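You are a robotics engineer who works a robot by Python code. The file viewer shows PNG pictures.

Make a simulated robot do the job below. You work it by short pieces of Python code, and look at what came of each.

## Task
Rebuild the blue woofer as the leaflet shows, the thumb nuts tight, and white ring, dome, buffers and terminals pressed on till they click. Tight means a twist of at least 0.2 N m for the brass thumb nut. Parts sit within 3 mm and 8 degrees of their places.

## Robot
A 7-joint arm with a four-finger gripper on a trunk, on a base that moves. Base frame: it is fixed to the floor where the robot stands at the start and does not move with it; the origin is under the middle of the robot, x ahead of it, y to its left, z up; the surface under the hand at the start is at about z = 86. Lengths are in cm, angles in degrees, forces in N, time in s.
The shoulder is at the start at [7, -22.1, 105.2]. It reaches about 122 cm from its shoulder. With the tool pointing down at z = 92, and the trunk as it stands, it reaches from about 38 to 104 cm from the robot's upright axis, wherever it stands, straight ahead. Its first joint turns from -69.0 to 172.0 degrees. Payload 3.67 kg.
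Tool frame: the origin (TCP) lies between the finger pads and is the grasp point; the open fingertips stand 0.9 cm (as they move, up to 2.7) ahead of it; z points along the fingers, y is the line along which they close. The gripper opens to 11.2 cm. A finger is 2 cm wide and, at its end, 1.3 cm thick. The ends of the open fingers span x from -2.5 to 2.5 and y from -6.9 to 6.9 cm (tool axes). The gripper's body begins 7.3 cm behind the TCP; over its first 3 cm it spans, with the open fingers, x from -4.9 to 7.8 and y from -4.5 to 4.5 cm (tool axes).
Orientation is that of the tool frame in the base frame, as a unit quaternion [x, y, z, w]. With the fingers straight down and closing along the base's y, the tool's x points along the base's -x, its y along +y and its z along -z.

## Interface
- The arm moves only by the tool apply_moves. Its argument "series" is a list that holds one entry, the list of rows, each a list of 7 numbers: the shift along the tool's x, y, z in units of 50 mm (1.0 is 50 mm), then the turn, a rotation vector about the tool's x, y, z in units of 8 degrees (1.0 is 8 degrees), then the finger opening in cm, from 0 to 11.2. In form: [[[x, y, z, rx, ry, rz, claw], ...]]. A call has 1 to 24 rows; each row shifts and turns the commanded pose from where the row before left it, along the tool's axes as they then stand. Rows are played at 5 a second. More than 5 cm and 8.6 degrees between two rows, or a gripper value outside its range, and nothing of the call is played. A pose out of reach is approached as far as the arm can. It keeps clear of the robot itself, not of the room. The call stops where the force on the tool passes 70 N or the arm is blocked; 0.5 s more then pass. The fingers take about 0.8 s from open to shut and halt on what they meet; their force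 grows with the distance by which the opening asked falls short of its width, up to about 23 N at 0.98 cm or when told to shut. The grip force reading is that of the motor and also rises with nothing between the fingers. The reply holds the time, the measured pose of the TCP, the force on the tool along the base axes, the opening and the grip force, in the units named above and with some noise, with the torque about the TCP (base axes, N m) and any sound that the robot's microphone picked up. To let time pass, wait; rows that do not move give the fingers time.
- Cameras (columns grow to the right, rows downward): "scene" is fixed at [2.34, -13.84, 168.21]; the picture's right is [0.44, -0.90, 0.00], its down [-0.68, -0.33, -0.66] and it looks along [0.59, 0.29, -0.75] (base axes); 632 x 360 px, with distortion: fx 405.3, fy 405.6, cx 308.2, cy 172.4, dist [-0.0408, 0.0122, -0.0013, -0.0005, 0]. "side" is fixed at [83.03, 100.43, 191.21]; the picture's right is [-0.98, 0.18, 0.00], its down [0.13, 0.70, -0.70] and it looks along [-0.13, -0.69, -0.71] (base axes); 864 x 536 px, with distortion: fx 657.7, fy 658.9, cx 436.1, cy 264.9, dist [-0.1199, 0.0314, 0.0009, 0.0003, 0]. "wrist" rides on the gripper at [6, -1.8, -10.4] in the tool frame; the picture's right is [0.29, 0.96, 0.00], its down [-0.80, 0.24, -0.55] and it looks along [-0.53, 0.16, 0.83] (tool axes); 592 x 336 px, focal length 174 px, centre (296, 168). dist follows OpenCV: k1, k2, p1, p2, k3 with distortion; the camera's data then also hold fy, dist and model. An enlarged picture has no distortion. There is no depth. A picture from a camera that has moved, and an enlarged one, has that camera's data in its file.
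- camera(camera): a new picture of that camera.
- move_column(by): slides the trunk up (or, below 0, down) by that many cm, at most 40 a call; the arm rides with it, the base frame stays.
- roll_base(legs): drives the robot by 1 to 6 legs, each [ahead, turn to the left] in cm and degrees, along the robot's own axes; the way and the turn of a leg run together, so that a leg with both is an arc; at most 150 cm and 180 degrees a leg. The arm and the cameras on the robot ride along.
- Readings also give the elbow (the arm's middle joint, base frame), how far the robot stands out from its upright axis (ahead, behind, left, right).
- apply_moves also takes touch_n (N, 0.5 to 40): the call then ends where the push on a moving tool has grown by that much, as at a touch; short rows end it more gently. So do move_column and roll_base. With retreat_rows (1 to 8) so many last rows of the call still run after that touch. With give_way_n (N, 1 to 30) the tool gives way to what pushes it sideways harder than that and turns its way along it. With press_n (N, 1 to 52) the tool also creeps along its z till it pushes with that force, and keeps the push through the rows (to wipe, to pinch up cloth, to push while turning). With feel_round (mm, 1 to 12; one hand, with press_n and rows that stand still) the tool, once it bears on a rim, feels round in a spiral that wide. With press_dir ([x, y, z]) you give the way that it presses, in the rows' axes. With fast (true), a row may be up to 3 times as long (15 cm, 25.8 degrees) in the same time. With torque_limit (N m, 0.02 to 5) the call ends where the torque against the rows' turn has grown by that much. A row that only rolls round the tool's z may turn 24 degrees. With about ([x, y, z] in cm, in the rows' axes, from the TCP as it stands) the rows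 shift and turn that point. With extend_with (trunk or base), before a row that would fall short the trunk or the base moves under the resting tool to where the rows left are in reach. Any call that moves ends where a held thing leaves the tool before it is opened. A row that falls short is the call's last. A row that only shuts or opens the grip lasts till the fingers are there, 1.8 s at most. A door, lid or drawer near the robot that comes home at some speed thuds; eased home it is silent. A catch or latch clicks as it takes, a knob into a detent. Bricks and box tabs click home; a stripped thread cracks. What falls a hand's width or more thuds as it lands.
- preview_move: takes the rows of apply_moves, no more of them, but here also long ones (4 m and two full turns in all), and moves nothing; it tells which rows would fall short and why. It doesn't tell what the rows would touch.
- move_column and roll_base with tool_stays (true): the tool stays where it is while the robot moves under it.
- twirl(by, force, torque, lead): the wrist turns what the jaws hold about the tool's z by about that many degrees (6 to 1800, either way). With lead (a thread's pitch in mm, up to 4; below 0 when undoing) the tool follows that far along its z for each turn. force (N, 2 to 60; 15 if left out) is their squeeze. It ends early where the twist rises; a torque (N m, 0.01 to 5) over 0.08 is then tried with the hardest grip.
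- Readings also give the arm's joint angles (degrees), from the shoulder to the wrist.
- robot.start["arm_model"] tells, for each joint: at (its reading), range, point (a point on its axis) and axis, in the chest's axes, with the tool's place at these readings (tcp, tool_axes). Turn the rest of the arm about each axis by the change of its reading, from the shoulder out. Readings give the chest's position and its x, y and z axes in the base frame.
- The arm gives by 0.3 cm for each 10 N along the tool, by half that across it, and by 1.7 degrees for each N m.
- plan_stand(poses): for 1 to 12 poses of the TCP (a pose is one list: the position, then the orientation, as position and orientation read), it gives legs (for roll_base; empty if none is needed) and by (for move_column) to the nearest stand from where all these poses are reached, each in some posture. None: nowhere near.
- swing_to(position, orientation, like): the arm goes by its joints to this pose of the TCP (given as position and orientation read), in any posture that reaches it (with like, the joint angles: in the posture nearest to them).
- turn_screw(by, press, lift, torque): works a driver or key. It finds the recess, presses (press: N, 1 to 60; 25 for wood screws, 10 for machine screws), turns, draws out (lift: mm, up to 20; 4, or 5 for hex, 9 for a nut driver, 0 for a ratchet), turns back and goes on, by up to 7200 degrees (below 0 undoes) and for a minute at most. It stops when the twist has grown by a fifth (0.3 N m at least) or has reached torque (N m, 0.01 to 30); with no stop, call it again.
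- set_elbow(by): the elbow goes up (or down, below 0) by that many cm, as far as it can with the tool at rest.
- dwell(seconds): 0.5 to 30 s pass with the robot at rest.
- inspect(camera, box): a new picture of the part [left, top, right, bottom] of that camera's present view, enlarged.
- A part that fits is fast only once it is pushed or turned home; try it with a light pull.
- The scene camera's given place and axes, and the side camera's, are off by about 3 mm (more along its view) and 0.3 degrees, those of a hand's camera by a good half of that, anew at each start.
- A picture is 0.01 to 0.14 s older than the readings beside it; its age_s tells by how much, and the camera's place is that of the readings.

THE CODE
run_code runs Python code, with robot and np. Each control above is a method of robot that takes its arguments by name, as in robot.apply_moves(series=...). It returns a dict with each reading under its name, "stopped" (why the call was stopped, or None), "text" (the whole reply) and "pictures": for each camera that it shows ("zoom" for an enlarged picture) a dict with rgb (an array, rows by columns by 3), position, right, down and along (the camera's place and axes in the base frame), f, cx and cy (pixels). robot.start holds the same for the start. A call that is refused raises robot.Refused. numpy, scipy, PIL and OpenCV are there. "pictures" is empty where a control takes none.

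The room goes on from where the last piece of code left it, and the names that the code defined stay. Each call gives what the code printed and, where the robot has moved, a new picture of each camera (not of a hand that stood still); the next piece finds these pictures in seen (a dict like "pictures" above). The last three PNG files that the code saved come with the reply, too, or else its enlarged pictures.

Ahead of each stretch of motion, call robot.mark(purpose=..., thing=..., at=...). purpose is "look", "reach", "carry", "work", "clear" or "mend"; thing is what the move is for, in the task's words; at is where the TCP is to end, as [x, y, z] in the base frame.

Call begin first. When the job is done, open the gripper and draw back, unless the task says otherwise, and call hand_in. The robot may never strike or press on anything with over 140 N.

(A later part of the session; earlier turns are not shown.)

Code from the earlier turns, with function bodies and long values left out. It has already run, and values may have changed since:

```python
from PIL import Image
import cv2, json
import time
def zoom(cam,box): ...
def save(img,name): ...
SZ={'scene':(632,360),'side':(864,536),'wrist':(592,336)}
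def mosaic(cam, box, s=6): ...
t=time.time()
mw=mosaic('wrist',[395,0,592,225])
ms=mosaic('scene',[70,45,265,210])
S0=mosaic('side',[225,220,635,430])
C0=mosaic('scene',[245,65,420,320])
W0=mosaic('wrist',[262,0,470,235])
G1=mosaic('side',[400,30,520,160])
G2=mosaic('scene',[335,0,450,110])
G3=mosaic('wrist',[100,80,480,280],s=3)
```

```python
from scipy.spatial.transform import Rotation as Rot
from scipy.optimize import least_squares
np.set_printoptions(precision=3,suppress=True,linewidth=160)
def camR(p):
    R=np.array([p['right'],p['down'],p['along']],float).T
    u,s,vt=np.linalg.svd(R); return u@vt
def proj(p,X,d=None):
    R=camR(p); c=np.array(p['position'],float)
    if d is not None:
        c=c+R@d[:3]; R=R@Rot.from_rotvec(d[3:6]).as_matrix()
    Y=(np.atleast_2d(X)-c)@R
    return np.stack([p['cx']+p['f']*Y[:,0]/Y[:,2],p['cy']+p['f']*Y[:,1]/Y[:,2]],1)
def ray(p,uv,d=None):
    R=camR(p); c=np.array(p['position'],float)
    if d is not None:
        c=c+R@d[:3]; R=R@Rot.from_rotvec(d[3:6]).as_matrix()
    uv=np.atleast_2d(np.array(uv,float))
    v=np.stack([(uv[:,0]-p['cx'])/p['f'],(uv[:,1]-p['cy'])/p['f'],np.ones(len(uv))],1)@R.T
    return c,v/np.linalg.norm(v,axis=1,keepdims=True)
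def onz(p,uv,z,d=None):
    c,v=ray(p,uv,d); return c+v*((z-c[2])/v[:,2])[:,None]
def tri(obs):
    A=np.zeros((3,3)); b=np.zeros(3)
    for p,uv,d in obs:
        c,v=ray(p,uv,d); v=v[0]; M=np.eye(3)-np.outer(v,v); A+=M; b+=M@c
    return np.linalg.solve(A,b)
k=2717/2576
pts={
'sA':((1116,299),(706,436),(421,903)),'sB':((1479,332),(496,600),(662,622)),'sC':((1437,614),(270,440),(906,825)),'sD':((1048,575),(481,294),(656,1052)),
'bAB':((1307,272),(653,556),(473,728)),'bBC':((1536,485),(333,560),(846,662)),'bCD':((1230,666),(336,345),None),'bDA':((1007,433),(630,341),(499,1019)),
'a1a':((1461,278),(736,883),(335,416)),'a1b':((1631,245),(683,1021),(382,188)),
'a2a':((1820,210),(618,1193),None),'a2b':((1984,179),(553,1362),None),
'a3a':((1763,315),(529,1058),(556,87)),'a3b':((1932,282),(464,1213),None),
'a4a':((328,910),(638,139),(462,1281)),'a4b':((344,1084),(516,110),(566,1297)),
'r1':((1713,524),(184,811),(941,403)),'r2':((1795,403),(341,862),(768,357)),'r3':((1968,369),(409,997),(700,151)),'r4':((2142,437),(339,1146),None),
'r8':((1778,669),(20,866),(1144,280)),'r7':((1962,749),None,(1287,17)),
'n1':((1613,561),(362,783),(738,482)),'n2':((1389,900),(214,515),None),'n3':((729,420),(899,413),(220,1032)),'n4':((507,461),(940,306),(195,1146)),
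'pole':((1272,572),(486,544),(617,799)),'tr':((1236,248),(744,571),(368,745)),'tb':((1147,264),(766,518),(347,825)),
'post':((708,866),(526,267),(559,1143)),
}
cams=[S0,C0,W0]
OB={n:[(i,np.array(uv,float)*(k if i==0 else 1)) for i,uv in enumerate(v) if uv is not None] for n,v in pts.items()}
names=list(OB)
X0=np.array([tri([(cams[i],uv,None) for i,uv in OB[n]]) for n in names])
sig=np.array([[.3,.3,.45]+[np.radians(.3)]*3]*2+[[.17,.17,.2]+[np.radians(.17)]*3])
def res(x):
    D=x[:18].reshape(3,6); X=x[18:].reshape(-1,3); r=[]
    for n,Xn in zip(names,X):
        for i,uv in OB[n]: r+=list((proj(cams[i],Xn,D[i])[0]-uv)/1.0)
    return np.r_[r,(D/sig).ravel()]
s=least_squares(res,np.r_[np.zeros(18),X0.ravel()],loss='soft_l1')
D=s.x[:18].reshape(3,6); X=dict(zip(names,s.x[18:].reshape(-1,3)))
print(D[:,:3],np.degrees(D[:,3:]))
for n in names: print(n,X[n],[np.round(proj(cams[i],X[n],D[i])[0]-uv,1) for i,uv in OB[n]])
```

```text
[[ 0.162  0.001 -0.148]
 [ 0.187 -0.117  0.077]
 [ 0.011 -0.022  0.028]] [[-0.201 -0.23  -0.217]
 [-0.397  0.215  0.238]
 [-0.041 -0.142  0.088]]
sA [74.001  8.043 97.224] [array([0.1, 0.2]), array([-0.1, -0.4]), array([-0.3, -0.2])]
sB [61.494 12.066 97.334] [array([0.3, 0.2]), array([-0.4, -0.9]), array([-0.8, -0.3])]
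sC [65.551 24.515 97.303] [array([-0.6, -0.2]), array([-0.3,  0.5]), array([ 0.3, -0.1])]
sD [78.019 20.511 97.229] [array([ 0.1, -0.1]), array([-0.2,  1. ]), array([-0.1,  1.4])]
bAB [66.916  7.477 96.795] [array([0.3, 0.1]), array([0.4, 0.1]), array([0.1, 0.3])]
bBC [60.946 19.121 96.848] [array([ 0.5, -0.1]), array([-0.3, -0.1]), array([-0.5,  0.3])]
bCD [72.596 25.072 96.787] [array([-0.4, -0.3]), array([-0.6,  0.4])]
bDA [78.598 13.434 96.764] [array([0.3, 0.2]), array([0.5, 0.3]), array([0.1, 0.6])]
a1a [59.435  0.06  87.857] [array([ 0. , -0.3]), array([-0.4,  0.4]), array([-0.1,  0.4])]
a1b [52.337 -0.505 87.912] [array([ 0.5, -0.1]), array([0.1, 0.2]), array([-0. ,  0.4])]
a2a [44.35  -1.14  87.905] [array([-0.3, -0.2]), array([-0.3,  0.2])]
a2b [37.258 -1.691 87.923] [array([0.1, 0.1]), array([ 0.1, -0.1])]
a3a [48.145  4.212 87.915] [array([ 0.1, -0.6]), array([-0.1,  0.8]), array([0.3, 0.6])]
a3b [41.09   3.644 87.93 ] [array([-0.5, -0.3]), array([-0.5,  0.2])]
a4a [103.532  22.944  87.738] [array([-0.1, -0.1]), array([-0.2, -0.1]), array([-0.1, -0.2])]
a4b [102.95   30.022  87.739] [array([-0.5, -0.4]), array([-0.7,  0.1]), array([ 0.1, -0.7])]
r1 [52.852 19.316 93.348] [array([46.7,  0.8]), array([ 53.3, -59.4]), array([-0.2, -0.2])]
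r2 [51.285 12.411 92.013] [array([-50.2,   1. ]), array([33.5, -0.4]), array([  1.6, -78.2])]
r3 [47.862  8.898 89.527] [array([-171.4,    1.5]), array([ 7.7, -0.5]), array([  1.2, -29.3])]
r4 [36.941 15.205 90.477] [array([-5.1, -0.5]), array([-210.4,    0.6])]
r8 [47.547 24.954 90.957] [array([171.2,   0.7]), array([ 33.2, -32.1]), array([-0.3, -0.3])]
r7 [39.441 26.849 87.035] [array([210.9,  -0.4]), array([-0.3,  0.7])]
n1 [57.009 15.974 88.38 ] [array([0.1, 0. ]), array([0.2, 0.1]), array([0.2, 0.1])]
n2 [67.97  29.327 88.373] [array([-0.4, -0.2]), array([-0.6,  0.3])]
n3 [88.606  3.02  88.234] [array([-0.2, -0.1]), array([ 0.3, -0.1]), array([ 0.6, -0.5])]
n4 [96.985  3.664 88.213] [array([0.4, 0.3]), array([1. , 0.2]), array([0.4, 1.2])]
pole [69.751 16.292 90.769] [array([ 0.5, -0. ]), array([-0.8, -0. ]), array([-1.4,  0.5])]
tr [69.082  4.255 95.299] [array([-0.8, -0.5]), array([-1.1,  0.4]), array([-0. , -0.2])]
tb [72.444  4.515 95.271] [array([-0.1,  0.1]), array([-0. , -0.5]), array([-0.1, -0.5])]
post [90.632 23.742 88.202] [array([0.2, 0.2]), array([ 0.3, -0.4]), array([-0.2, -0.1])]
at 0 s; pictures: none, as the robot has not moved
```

```python
pts.update({'r1':((1713,524),(341,862),(768,357)),'r2':((1795,403),(409,997),(700,151)),'r3':((1968,369),(339,1146),None),
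'r8':((1778,669),(184,811),(941,403)),'r7':((1962,749),(20,866),(1144,280)),'r6':((2149,708),None,(1287,17))})
pts.pop('r4')
OB={n:[(i,np.array(uv,float)*(k if i==0 else 1)) for i,uv in enumerate(v) if uv is not None] for n,v in pts.items()}
names=list(OB)
X0=np.array([tri([(cams[i],uv,None) for i,uv in OB[n]]) for n in names])
groups=[['sA','sB','sC','sD'],['bAB','bBC','bCD','bDA'],[n for n in names if n[0]=='a'],[n for n in names if n[0]=='r'],['n1','n2','n3','n4']]
def res(x):
    D=x[:18].reshape(3,6); X=x[18:].reshape(-1,3); r=[]
    for n,Xn in zip(names,X):
        for i,uv in OB[n]: r+=list((proj(cams[i],Xn,D[i])[0]-uv)/0.7)
    for g in groups:
        z=np.array([X[names.index(n),2] for n in g]); r+=list((z-z.mean())/0.02)
    return np.r_[r,(D/sig).ravel()]
s=least_squares(res,np.r_[np.zeros(18),X0.ravel()],loss='soft_l1')
D=s.x[:18].reshape(3,6); X=dict(zip(names,s.x[18:].reshape(-1,3)))
print(D[:,:3],np.degrees(D[:,3:]))
for n in names: print(n,X[n],[np.round(proj(cams[i],X[n],D[i])[0]-uv,1) for i,uv in OB[n]])
ctr=np.mean([X[n] for n in groups[0]+groups[1]],0); print(ctr)
for n in groups[0]+groups[1]+['tr','tb']:
    d=X[n]-ctr; print(n,np.hypot(*d[:2]),np.degrees(np.arctan2(d[1],d[0])))
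def circ(P):
    P=np.asarray(P)[:,:2]; A=np.c_[2*P,np.ones(len(P))]; s=np.linalg.lstsq(A,(P**2).sum(1),rcond=None)[0]
    return s[:2],np.sqrt(s[2]+s[0]**2+s[1]**2)
c,r=circ([X[n] for n in groups[3]]); print('ring',c,r,[np.degrees(np.arctan2(*(X[n][:2]-c)[::-1])).round(1) for n in groups[3]])
```

```text
[[ 0.177  0.2    0.049]
 [ 0.059 -0.059  0.024]
 [-0.037  0.026 -0.031]] [[-0.072 -0.25  -0.086]
 [-0.296  0.296  0.144]
 [-0.133 -0.078  0.072]]
sA [74.018  8.052 97.416] [array([-0. , -0.2]), array([ 0. , -0.5]), array([ 0.2, -0.2])]
sB [61.545 12.071 97.435] [array([0.2, 0.8]), array([-0. , -0.6]), array([-0.7, -0.5])]
sC [65.598 24.517 97.429] [array([-0.2,  0.1]), array([0.2, 0.3]), array([ 0.2, -0. ])]
sD [78.044 20.516 97.419] [array([ 0.1, -0.2]), array([0.1, 0.6]), array([0.3, 1.7])]
bAB [66.952  7.481 96.952] [array([0.1, 0. ]), array([0.7, 0. ]), array([0.5, 0.1])]
bBC [60.995 19.123 96.959] [array([0.8, 0.3]), array([ 0.1, -0.1]), array([-0.4,  0.2])]
bCD [72.633 25.072 96.951] [array([-0.1, -0.2]), array([-0.3,  0. ])]
bDA [78.612 13.437 96.953] [array([0.2, 0.1]), array([0.6, 0.3]), array([0.4, 0.6])]
a1a [59.493  0.066 88.028] [array([-0.3, -0.2]), array([-0.4,  0.1]), array([-0.1, -0.1])]
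a1b [52.409 -0.504 88.035] [array([0. , 0.4]), array([ 0.2, -0. ]), array([-0. , -0.1])]
a2a [44.411 -1.144 88.027] [array([-0.1, -0.2]), array([-0.2,  0. ])]
a2b [37.323 -1.696 88.026] [array([0.3, 0. ]), array([ 0.2, -0.2])]
a3a [48.22  4.21 88.03] [array([-0.1, -0.2]), array([0.1, 0.4]), array([0.3, 0.3])]
a3b [41.158  3.635 88.029] [array([-0.2, -0.2]), array([-0.2,  0.1])]
a4a [103.486  22.924  88.031] [array([-0.,  0.]), array([-0.2,  0. ]), array([-0.2, -0. ])]
a4b [102.91   29.993  88.03 ] [array([-0.3, -0.2]), array([-0.7,  0.1]), array([-0. , -0.5])]
r1 [53.026 14.875 88.524] [array([0.1, 0.2]), array([ 0.1, -0. ]), array([-0.1, -0.1])]
r2 [48.414  9.493 88.526] [array([-0. ,  0.4]), array([-0.2, -0.3]), array([-0.5, -0.4])]
r3 [41.368  8.915 88.52 ] [array([-0.1, -0.1]), array([-0.1,  0. ])]
r8 [52.461 21.956 88.524] [array([-0.1,  0. ]), array([-0.1,  0.2]), array([-0. ,  0.1])]
r7 [47.07  26.576 88.52 ] [array([-0.5, -0.1]), array([-0.2,  0.1]), array([ 0.1, -0.2])]
n1 [57.073 15.964 88.515] [array([0.4, 0.2]), array([ 0.5, -0.2]), array([0., 0.])]
n2 [68.033 29.296 88.519] [array([0. , 0.2]), array([0.2, 0.1])]
n3 [88.586  3.034 88.511] [array([-0.2, -0.3]), array([-0. , -0.2]), array([ 0.4, -0.4])]
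n4 [96.943  3.684 88.515] [array([0.3, 0.2]), array([0.5, 0.2]), array([0.2, 1.5])]
pole [69.794 16.279 90.937] [array([0.5, 0. ]), array([-0.4, -0.1]), array([-1.6,  0.4])]
tr [69.122  4.261 95.467] [array([-1.3, -0.5]), array([-0.9,  0.3]), array([ 0.1, -0.2])]
tb [72.464  4.523 95.454] [array([-0.3,  0. ]), array([ 0. , -0.4]), array([ 0.1, -0.8])]
post [90.628 23.725 88.452] [array([0.4, 0.3]), array([ 0.4, -0.5]), array([-0.3,  0. ])]
r6 [39.992 25.991 88.514] [array([ 0.1, -0.4]), array([0.2, 0.2])]
[69.8   16.284 97.189]
sA 9.24956102949418 -62.865256234659675
sB 9.267529816730168 -152.9629786902485
sC 9.243136416578409 117.03646587906611
sD 9.267005290379336 27.17481817467495
bAB 9.251664728416024 -107.92698065496958
bBC 9.25114792642987 162.1283758759107
bCD 9.234041990393411 72.1311615283797
bDA 9.260898643277551 -17.89907490711183
tr 12.04126206138698 -93.22439697899888
tb 12.05897438111853 -77.23601940076843
ring [44.209 17.746] 9.269959799723598 [np.float64(-18.0), np.float64(-63.0), np.float64(-107.8), np.float64(27.0), np.float64(72.0), np.float64(117.1)]
at 0 s; pictures: none, as the robot has not moved
```

```python
DS,DC,DW=D.copy()
def fix(p,d):
    q=dict(p); R=camR(p); q['position']=np.array(p['position'])+R@d[:3]; R=R@Rot.from_rotvec(d[3:6]).as_matrix()
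    q['right'],q['down'],q['along']=R[:,0],R[:,1],R[:,2]; return q
S0f,C0f,W0f=fix(S0,DS),fix(C0,DC),fix(W0,DW)
msf,mwf=fix(ms,DC),fix(mw,DW)
# leaflet corners
TR=tri([(msf,(888,94),None),(mwf,(956,1333),None)]); BR=tri([(msf,(1263,630),None),(mwf,(124,873),None)])
P3=tri([(msf,(869,862),None),(mwf,(806,325),None)])
print(TR,BR,P3)
nrm=np.cross(TR-BR,P3-BR); nrm/=np.linalg.norm(nrm)
def onplane(p,uv,o,n):
    c,v=ray(p,uv); return c+v*(((o-c)@n)/(v@n))[:,None]
TL=onplane(msf,(166,797),BR,nrm)[0]; print('TL',TL,nrm)
def rect(p,o,ex,ey,w,h,s):
    xs,ys=np.meshgrid(np.arange(int(w*s))/s,np.arange(int(h*s))/s)
    P=o+xs[...,None]*ex+ys[...,None]*ey
    uv=proj(p,P.reshape(-1,3)).reshape(*xs.shape,2).astype(np.float32)
    return cv2.remap(p['rgb'],uv[...,0],uv[...,1],cv2.INTER_CUBIC)
ex=(TR-TL)/np.linalg.norm(TR-TL); ey=(BR-TR)/np.linalg.norm(BR-TR)
LW,LH=np.linalg.norm(TR-TL),np.linalg.norm(BR-TR); print(LW,LH)
LEAF=(TL,ex,ey,LW,LH)
save(rect(mwf,TL+ex*LW*0.38,ex,ey,LW*0.62,LH,55),'a.png')
save(rect(msf,TL,ex,ey,LW,LH,40),'b.png')
```

```text
[ 69.302  49.137 112.512] [70.455 34.355 86.503] [45.302 36.967 94.829]
TL [ 27.444  45.657 112.685] [ 0.074 -0.866  0.495]
42.00244951817036 29.938117506870398
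at 0 s; pictures: a.png, b.png
```

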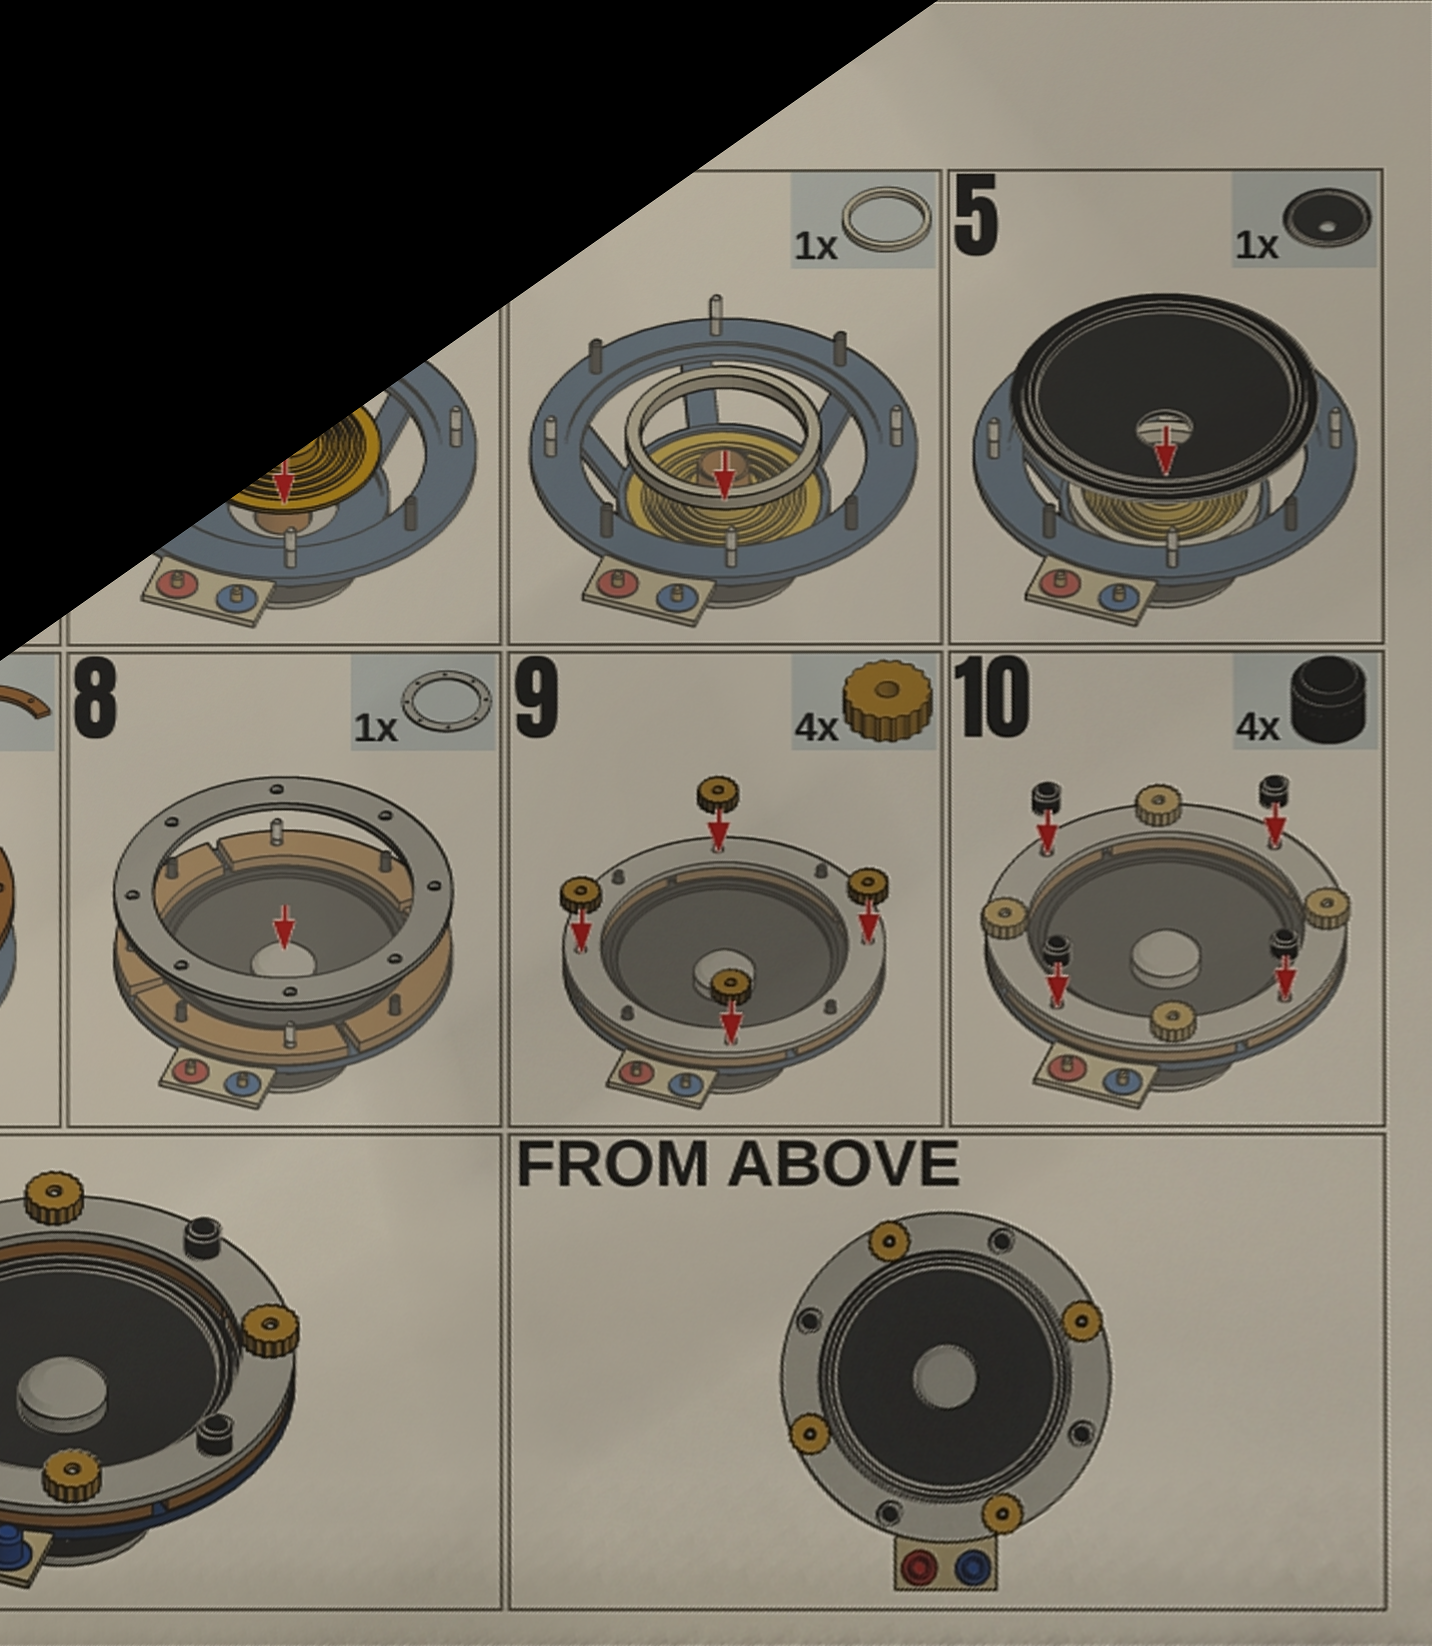

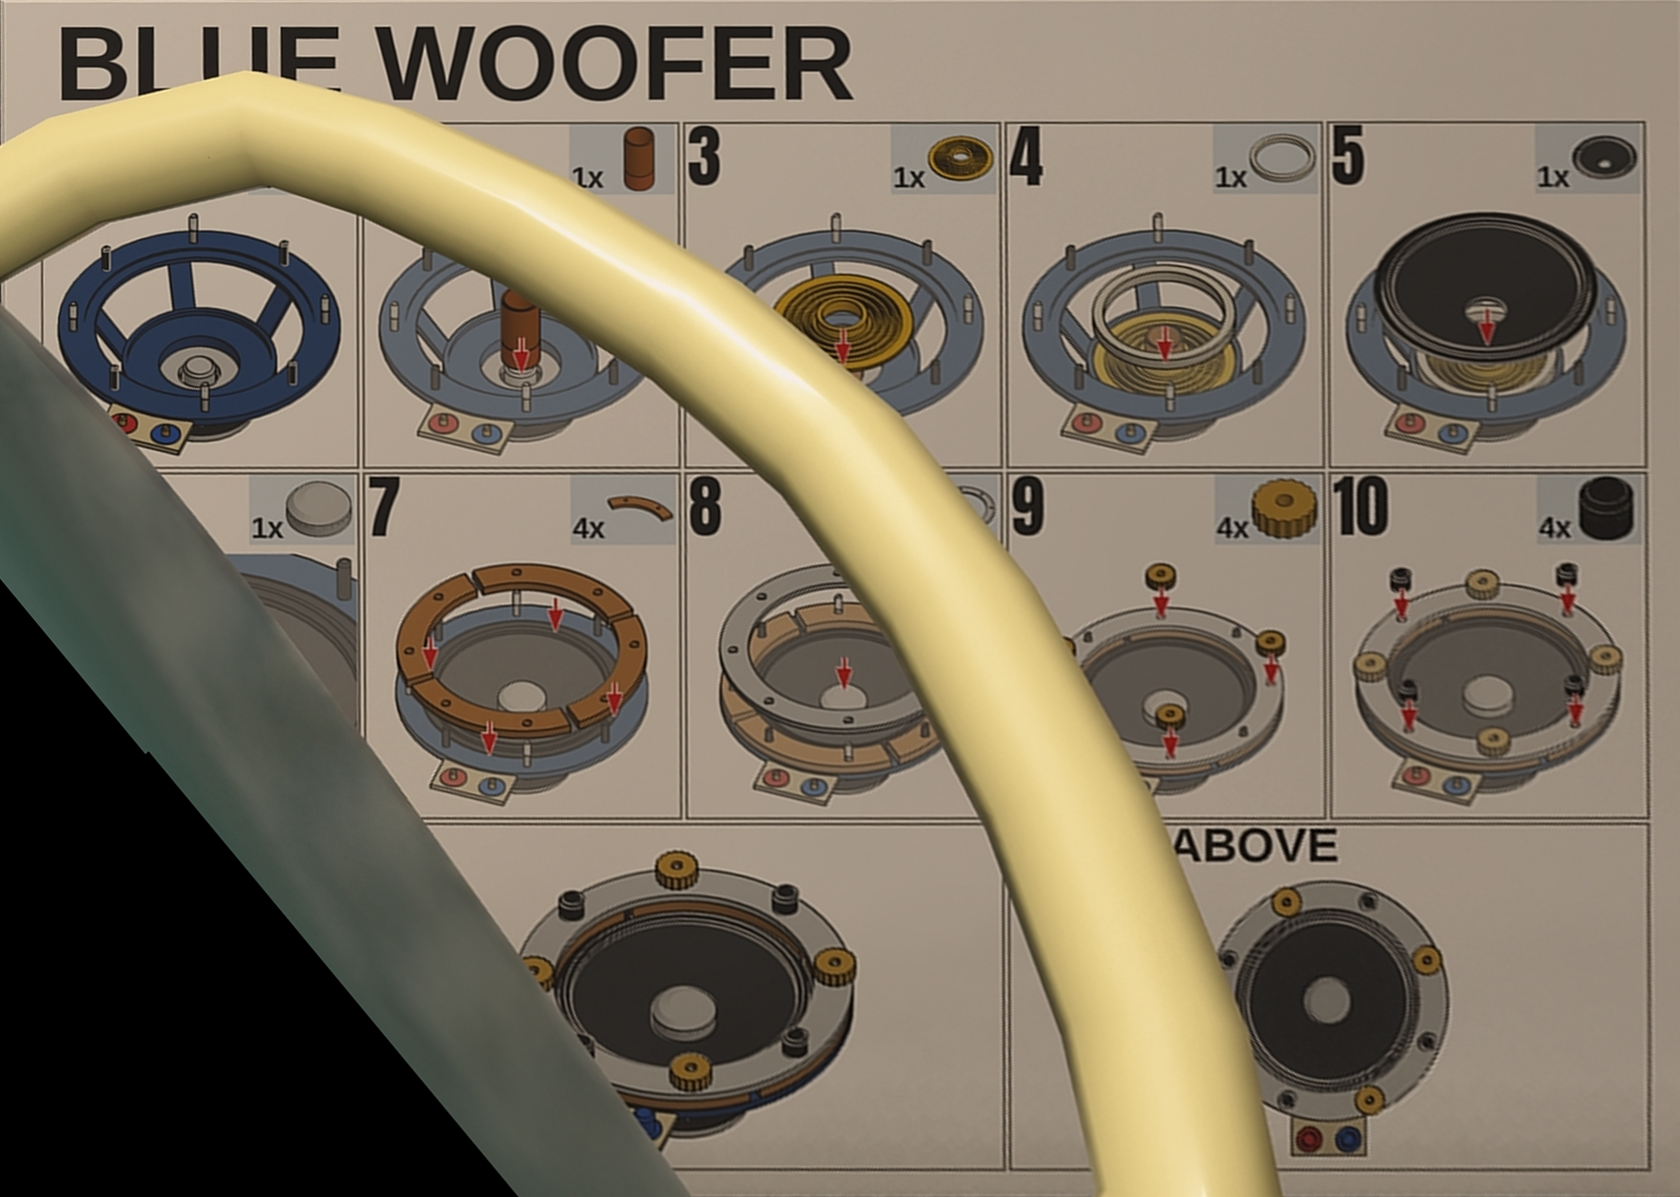

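```python
from scipy.ndimage import map_coordinates, gaussian_filter
def circpts(c,r,a):
    return np.stack([c[0]+r*np.cos(a),c[1]+r*np.sin(a),np.full(len(a),c[2])],1)
def fitc(views,verbose=True,x0=None):
    # views: list of (pic, [uv...]) points on one horizontal circle
    def rs(x):
        r=[]
        for p,uv in views:
            P=onz(p,uv,x[2]); r+=list(np.hypot(P[:,0]-x[0],P[:,1]-x[1])-x[3])
        return r
    P=onz(views[0][0],views[0][1],90); c,r=circ(P)
    s=least_squares(rs,[c[0],c[1],90,r] if x0 is None else x0)
    if verbose: print(s.x,'rms',np.sqrt(np.mean(s.fun**2)).round(3))
    return s.x
K=lambda l: np.array(l,float)*k
print('flange outer top'); fitc([(S0f,K([(975,515),(1270,287),(1567,505),(1270,733)])),(W0f,[(690,567),(909,770),(388,860),(590,1045)]),(C0f,[(249,485),(490,319),(728,485)])])
print('step top'); fitc([(S0f,K([(1030,512),(1270,324),(1512,505)])),(W0f,[(680,626),(857,780),(438,850),(600,1010)]),(C0f,[(292,480),(490,348),(684,485)])])
print('inner'); fitc([(S0f,K([(1053,515),(1270,344),(1490,510),(1270,672)])),(W0f,[(680,647),(833,780),(453,850),(600,988)]),(C0f,[(310,485),(490,363),(665,485),(490,612)])])
print('seat wall outer'); fitc([(S0f,K([(1113,565),(1270,443),(1432,565)])),(W0f,[(625,675),(754,780),(489,815),(610,920)]),(C0f,[(359,535),(490,444),(614,535)])])
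print('seat wall inner'); fitc([(S0f,K([(1122,565),(1270,450),(1423,565)])),(W0f,[(625,682),(746,780),(496,815),(610,913)]),(C0f,[(367,535),(490,450),(606,535)])])
print('seat hole'); fitc([(S0f,K([(1189,570),(1272,505),(1356,570),(1272,633)])),(W0f,[(620,737),(686,792),(549,803),(615,856)]),(C0f,[(419,538),(486,491),(553,538),(486,587)])])
print('white outer top'); fitc([(S0f,K([(227,700),(390,567),(527,670),(360,796)])),(W0f,[(239,1228),(325,1172),(409,1230),(322,1291)]),(C0f,[(699,205),(799,144),(899,210),(799,272)])])
print('white inner top'); fitc([(S0f,K([(250,700),(390,582),(503,670),(360,779)])),(W0f,[(252,1228),(325,1181),(396,1230),(322,1283)]),(C0f,[(714,205),(799,153),(884,210),(799,261)])])
print('coil top outer'); fitc([(W0f,[(224,720),(259,688),(295,720),(258,754)]),(C0f,[(805,626),(839,602),(873,628),(838,651)]),(S0f,K([(1155,224),(1191,197),(1228,222)]))])
print('spider hub top'); fitc([(S0f,K([(1914,545),(1965,503),(2015,545),(1965,583)])),(W0f,[(933,100),(1000,7),(1056,60),(980,158)])])
print('spider outer'); fitc([(S0f,K([(1822,555),(1950,451),(2108,570),(1975,667)])),(W0f,[(818,140),(920,279),(1150,20)]),(C0f,[(190,896),(305,985)])])
print('cone outer'); fitc([(S0f,K([(451,880),(720,651),(948,830),(680,1055)])),(C0f,[(363,245),(525,141),(692,250)]),(W0f,[(417,1165),(550,1263)])])
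print('ring outer'); fitc([(S0f,K([(1683,540),(1940,347),(2251,590),(1990,777)])),(C0f,[(175,790),(437,1010)]),(W0f,[(667,160),(885,441)])])
print('ring inner'); fitc([(S0f,K([(1749,540),(1945,393),(2183,575),(1985,722)])),(C0f,[(170,835),(376,1000)]),(W0f,[(739,150),(905,368)])])
print('mat corners',tri([(S0f,K((193,467)),None),(C0f,(1062,208),None),(W0f,(107,1254),None)]),tri([(S0f,K((2038,124)),None),(C0f,(610,1507),None)]))
```

```text
flange outer top
[69.81  16.297 95.006 10.359] rms 0.04
step top
[69.791 16.304 95.05   8.397] rms 0.051
inner
[69.783 16.289 94.783  7.611] rms 0.071
seat wall outer
[69.8   16.29  91.612  5.666] rms 0.026
seat wall inner
[69.787 16.276 91.567  5.338] rms 0.033
seat hole
[69.78  16.28  91.206  2.942] rms 0.105
white outer top
[101.848  13.061  88.105   5.276] rms 0.068
white inner top
[101.859  13.06   88.113   4.486] rms 0.037
coil top outer
[70.204  0.152 93.025  1.399] rms 0.044
spider hub top
[44.259 17.77  88.97   1.904] rms 0.051
spider outer
[44.205 17.747 88.162  5.231] rms 0.017
cone outer
[90.723 23.793 89.889  8.355] rms 0.039
ring outer
[44.216 17.772 88.52  10.379] rms 0.017
ring inner
[44.249 17.784 88.538  7.956] rms 0.031
mat corners [108.88    0.601  87.135] [33.738 -5.436 87.124]
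at 0 s; pictures: none, as the robot has not moved
```

```python
from PIL import ImageDraw
def crop(p,Xc,half,out=420):
    # virtual camera looking at Xc, upright, fixed scale (half cm -> out/2 px)
    c=np.array(p['position'],float); a=np.array(Xc,float)-c; dist=np.linalg.norm(a); a/=dist
    rt=np.cross(a,[0,0,1.]); 
    if np.linalg.norm(rt)<0.05: rt=np.cross(a,[1,0,0.])
    rt/=np.linalg.norm(rt); dn=np.cross(a,rt)
    q=dict(position=c,right=rt,down=dn,along=a,f=out/2/half*dist,cx=out/2,cy=out/2)
    Kq=np.array([[q['f'],0,q['cx']],[0,q['f'],q['cy']],[0,0,1]]); Kp=np.array([[p['f'],0,p['cx']],[0,p['f'],p['cy']],[0,0,1]])
    Hm=Kp@camR(p).T@camR(q)@np.linalg.inv(Kq)
    q['rgb']=cv2.warpPerspective(p['rgb'],Hm,(out,out),flags=cv2.INTER_CUBIC|cv2.WARP_INVERSE_MAP)
    return q
def gam(img,g=0.7): return (255*(img/255.)**g).astype(np.uint8)
def draw(q,curves,col=(255,0,0),g=1):
    im=gam(q['rgb'],g).copy()
    for cv in curves:
        uv=proj(q,cv)
        for u in uv:
            if np.isfinite(u).all() and abs(u).max()<1e4: cv2.circle(im,(int(round(u[0]*16)),int(round(u[1]*16))),12,col,-1,cv2.LINE_AA,4)
    return im
A60=np.linspace(0,2*np.pi,48,endpoint=False)
def C(x,y,z,r,n=48): return circpts((x,y,z),r,np.linspace(0,2*np.pi,n,endpoint=False))
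def sheet(rows):
    return np.vstack([np.hstack(r) for r in rows])
items={'nut':(57.07,15.96,88.1),'buf':(101.1,4.0,88),'red':(77.0,29.8,88),'dome':(91.7,10.2,88)}
print('buf1',tri([(S0f,K((286,505)),None),(C0f,(977,211),None),(W0f,(175,1242),None)]))
print('buf2',tri([(S0f,K((393,485)),None),(C0f,(959,257),None),(W0f,(184,1197),None)]))
print('buf3',tri([(S0f,K((649,464)),None),(C0f,(886,366),None),(W0f,(235,1079),None)]))
print('buf4',tri([(C0f,(795,774),None),(W0f,(283,576),None)]))
print('red',tri([(S0f,K((1144,964)),None),(C0f,(282,397),None)]))
print('blue',tri([(S0f,K((1066,326)),None),(W0f,(234,790),None)]))
print('dome',tri([(S0f,K((671,586)),None),(C0f,(772,340),None),(W0f,(337,1094),None)]))
```

```text
buf1 [105.109   4.351  88.388]
buf2 [101.182   4.026  88.365]
buf3 [91.659  4.671 88.344]
buf4 [65.578 -0.218 88.445]
red [76.549 30.32  88.432]
blue [75.269  0.224 88.329]
dome [91.252 10.513 88.03 ]
at 0 s; pictures: none, as the robot has not moved
```

```python
def zoomat(cam,Xc,ref,s=6):
    # 6x enlargement round a world point; ref = present full picture of that camera
    W,H=SZ[cam]; R=camR(ref); Y=(np.array(Xc,float)-ref['position'])@R
    x,y=Y[0]/Y[2],Y[1]/Y[2]
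    if 'dist' in ref:
        k1,k2,p1,p2,k3=ref['dist']; r2=x*x+y*y; g=1+k1*r2+k2*r2*r2
        x,y=x*g+2*p1*x*y+p2*(r2+2*x*x),y*g+p1*(r2+2*y*y)+2*p2*x*y
    u,v=ref['cx']+ref['f']*x,ref['cy']+ref['f']*y
    tw,th=W/s,H/s; u=np.clip(u,tw/2,W-tw/2); v=np.clip(v,th/2,H-th/2)
    return zoom(cam,[u-tw/2,v-th/2,u+tw/2,v+th/2])
its=[((57.07,15.96,88),2),((91.66,4.67,88),2),((76.55,30.32,88),2),((91.25,10.5,88),3)]
rows=[[gam(crop(p,c,h,400)['rgb']) for c,h in its] for p in (S0f,C0f,W0f)]
save(sheet(rows),'a.png')
its=[((70.2,0.15,90.2),4),((90.7,23.8,88),3),((69.8,16.28,90.5),4),((44.2,17.75,88.5),4)]
rows=[[gam(crop(p,c,h,400)['rgb']) for c,h in its] for p in (S0f,C0f,W0f)]
save(sheet(rows),'b.png')
```

```text
at 0 s; pictures: a.png, b.png
```

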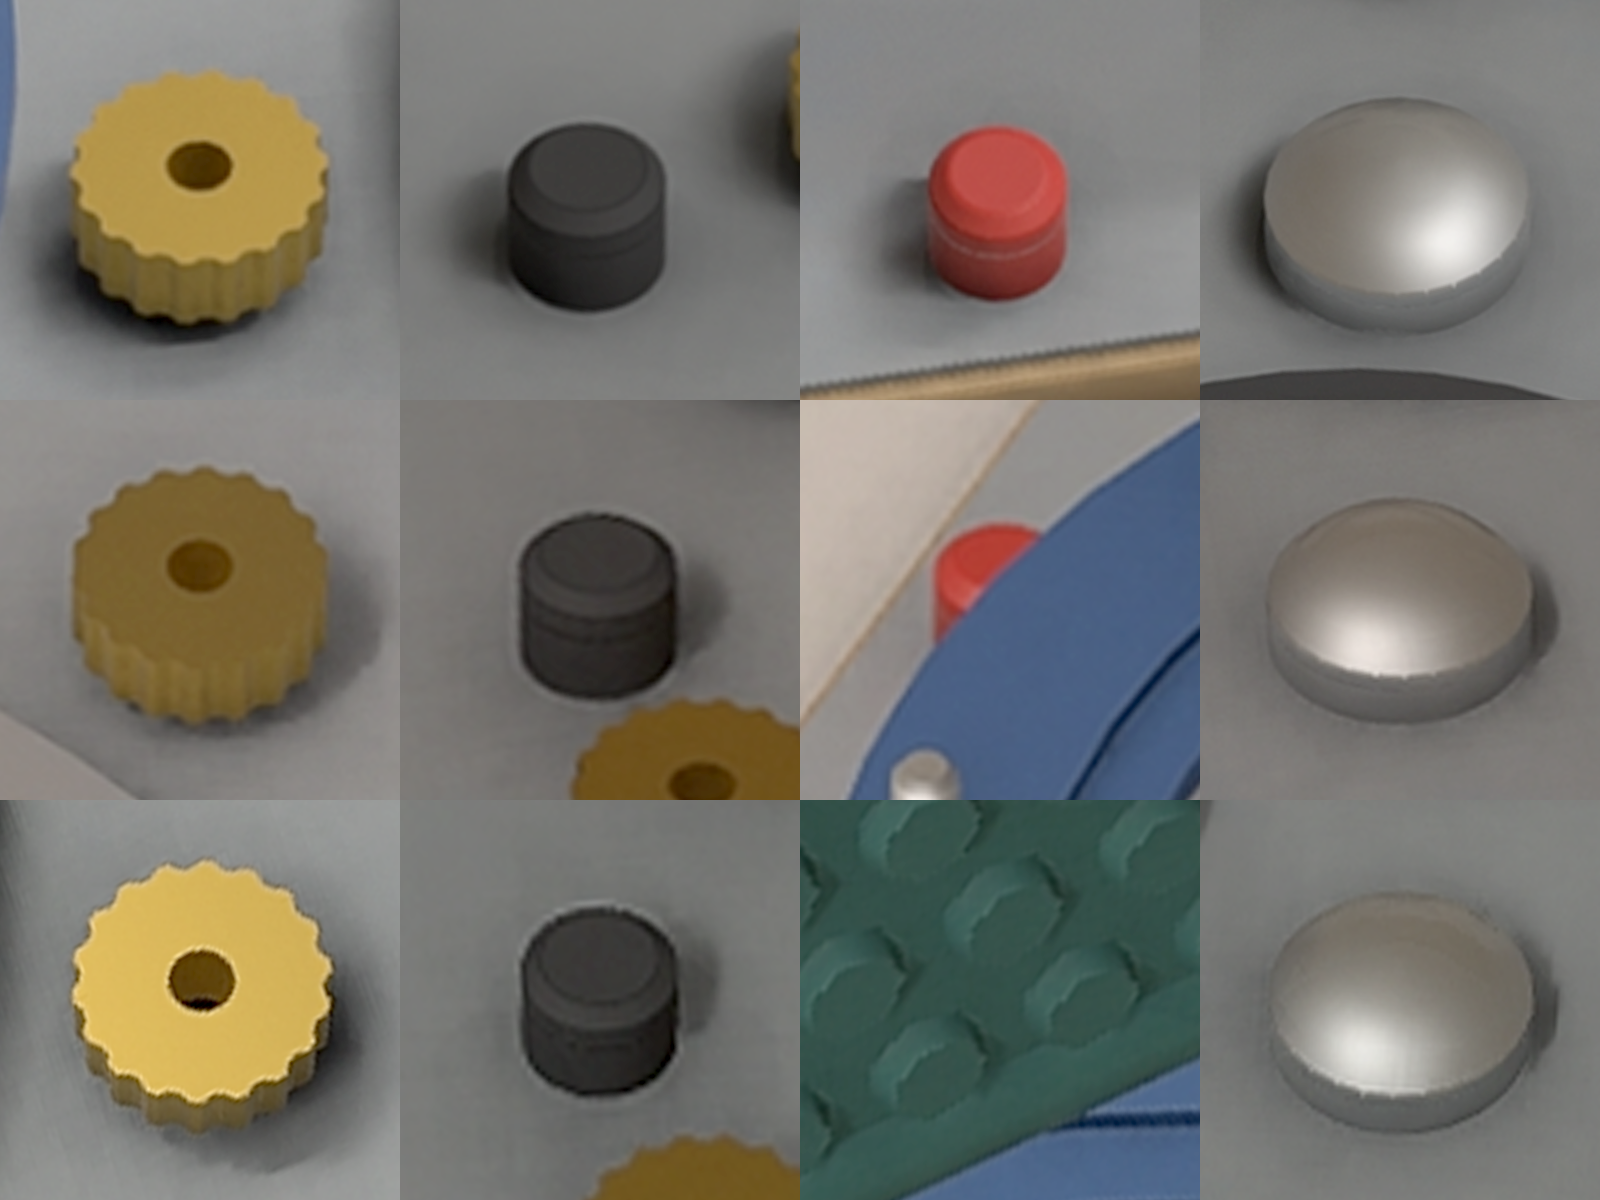

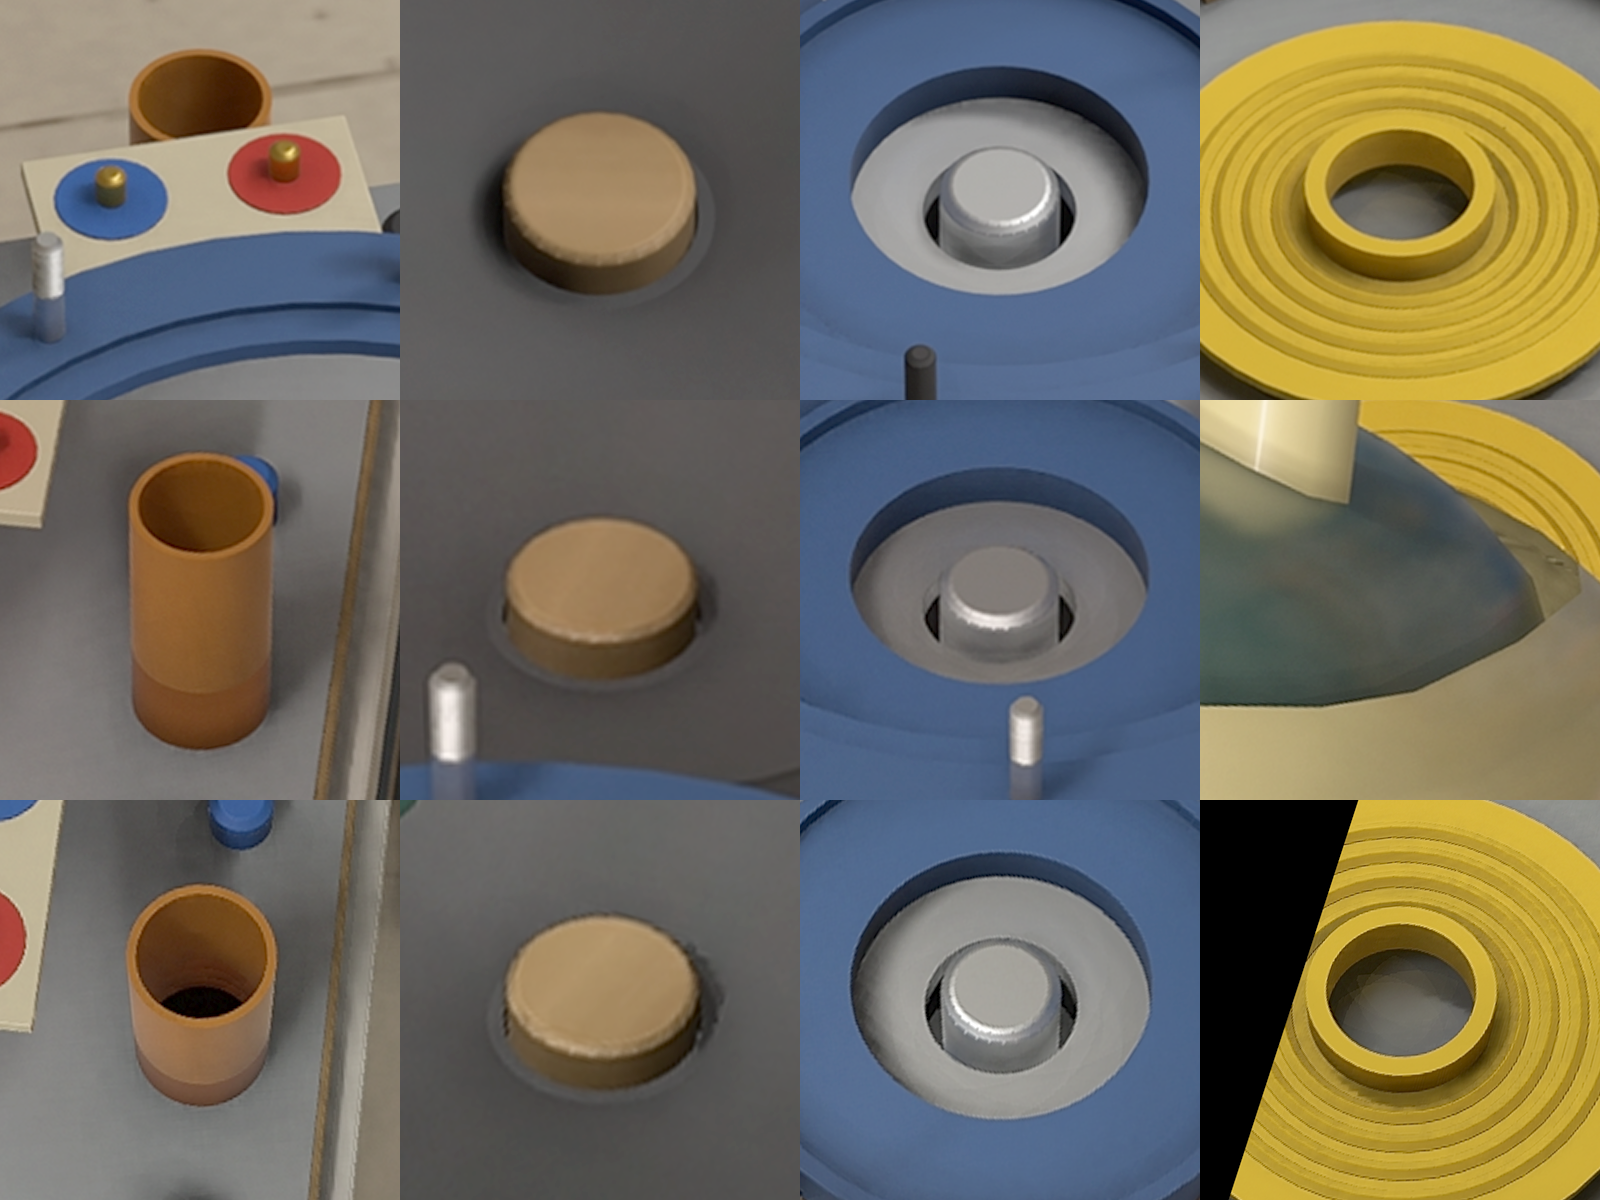

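```python
def ortho(p,c,half,out=800):
    s=out/(2*half)
    # top view: up = +x, left = +y
    o=np.array([c[0]+half,c[1]+half,c[2]])
    return rect(p,o,np.array([0,-1.,0]),np.array([-1.,0,0]),2*half,2*half,s)
qs=crop(S0f,(90.7,23.8,89.5),9.5,1100); qc=crop(C0f,(90.7,23.8,89.5),9.5,1100)
save(np.hstack([gam(qs['rgb'],.5)[100:1000],gam(qc['rgb'],.5)[100:1000]]),'a.png')
save(np.hstack([gam(ortho(W0f,(69.8,16.28,93),11)),gam(ortho(S0f,(69.8,16.28,93),11))]),'b.png')
G2f=fix(G2,DC); G1f=fix(G1,DS); G3f=fix(G3,DW)
tcp0=np.array([62.68,-0.66,123.92])
for n,uv in [('pivL',(373,277)),('pivR',(568,330)),('knL',(227,353)),('knR',(684,480)),('tipL',(251,499)),('tipR',(609,603)),('padtopL',(255,372))]:
    print(n,onplane(G2f,uv,tcp0+[-2.5,0,0],np.array([1.,0,0]))[0]-tcp0)
for n,uv in [('near tip +x',(958,273)),('near tip in',(913,338)),('far tip in',(893,367)),('far tip out',(860,417)),('pad top',(1078,400))]:
    print(n,onplane(G3f,uv,tcp0+[0,5.6,0],np.array([0,1.,0]))[0]-tcp0)
def Rdown(yaw):  # yaw 0: as at the start
    return Rot.from_euler('z',yaw,degrees=True)*Rot.from_quat([0,1,0,0])
def pose(x,y,z,yaw): return [x,y,z]+list(Rdown(yaw).as_quat())
for P in ([pose(103.9,26.5,89.9,90)],[pose(103.9,26.5,89.9,-90)],[pose(101.85,13.06,88.5,0)],[pose(105.1,4.35,90,0)],
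          [pose(103.9,26.5,89.9,90),pose(105.1,4.35,90,0),pose(40.8,-0.7,90,0),pose(44.2,17.75,91,0),pose(69.8,16.3,95,0)]):
    print(robot.plan_stand(poses=P)['text'])
```

```text
pivL [-2.5    2.914  7.691]
pivR [-2.5   -2.716  7.614]
knL [-2.5    6.994  4.051]
knR [-2.5   -6.76   3.981]
tipL [-2.5    5.783 -0.81 ]
tipR [-2.5   -5.595 -0.804]
padtopL [-2.5    6.071  3.673]
near tip +x [-2.428  5.6   -0.372]
near tip in [-0.466  5.6   -0.471]
far tip in [ 0.531  5.6   -0.519]
far tip out [ 2.412  5.6   -0.553]
pad top [-2.484  5.6    4.09 ]
legs: [[0.0, -20.6], [64.08, 0.0], [0.0, 20.6]]
by: 0.0
legs: [[0.0, -20.6], [64.08, 0.0], [0.0, 20.6]]
by: 0.0
legs: [[0.0, 60.0]]
by: 0.0
legs: [[0.0, 60.0]]
by: 0.0
legs: [[0.0, -45.0], [53.03, 0.0], [0.0, 105.0]]
by: 0.0
at 0 s; pictures: scene, wrist, side, b.png
```

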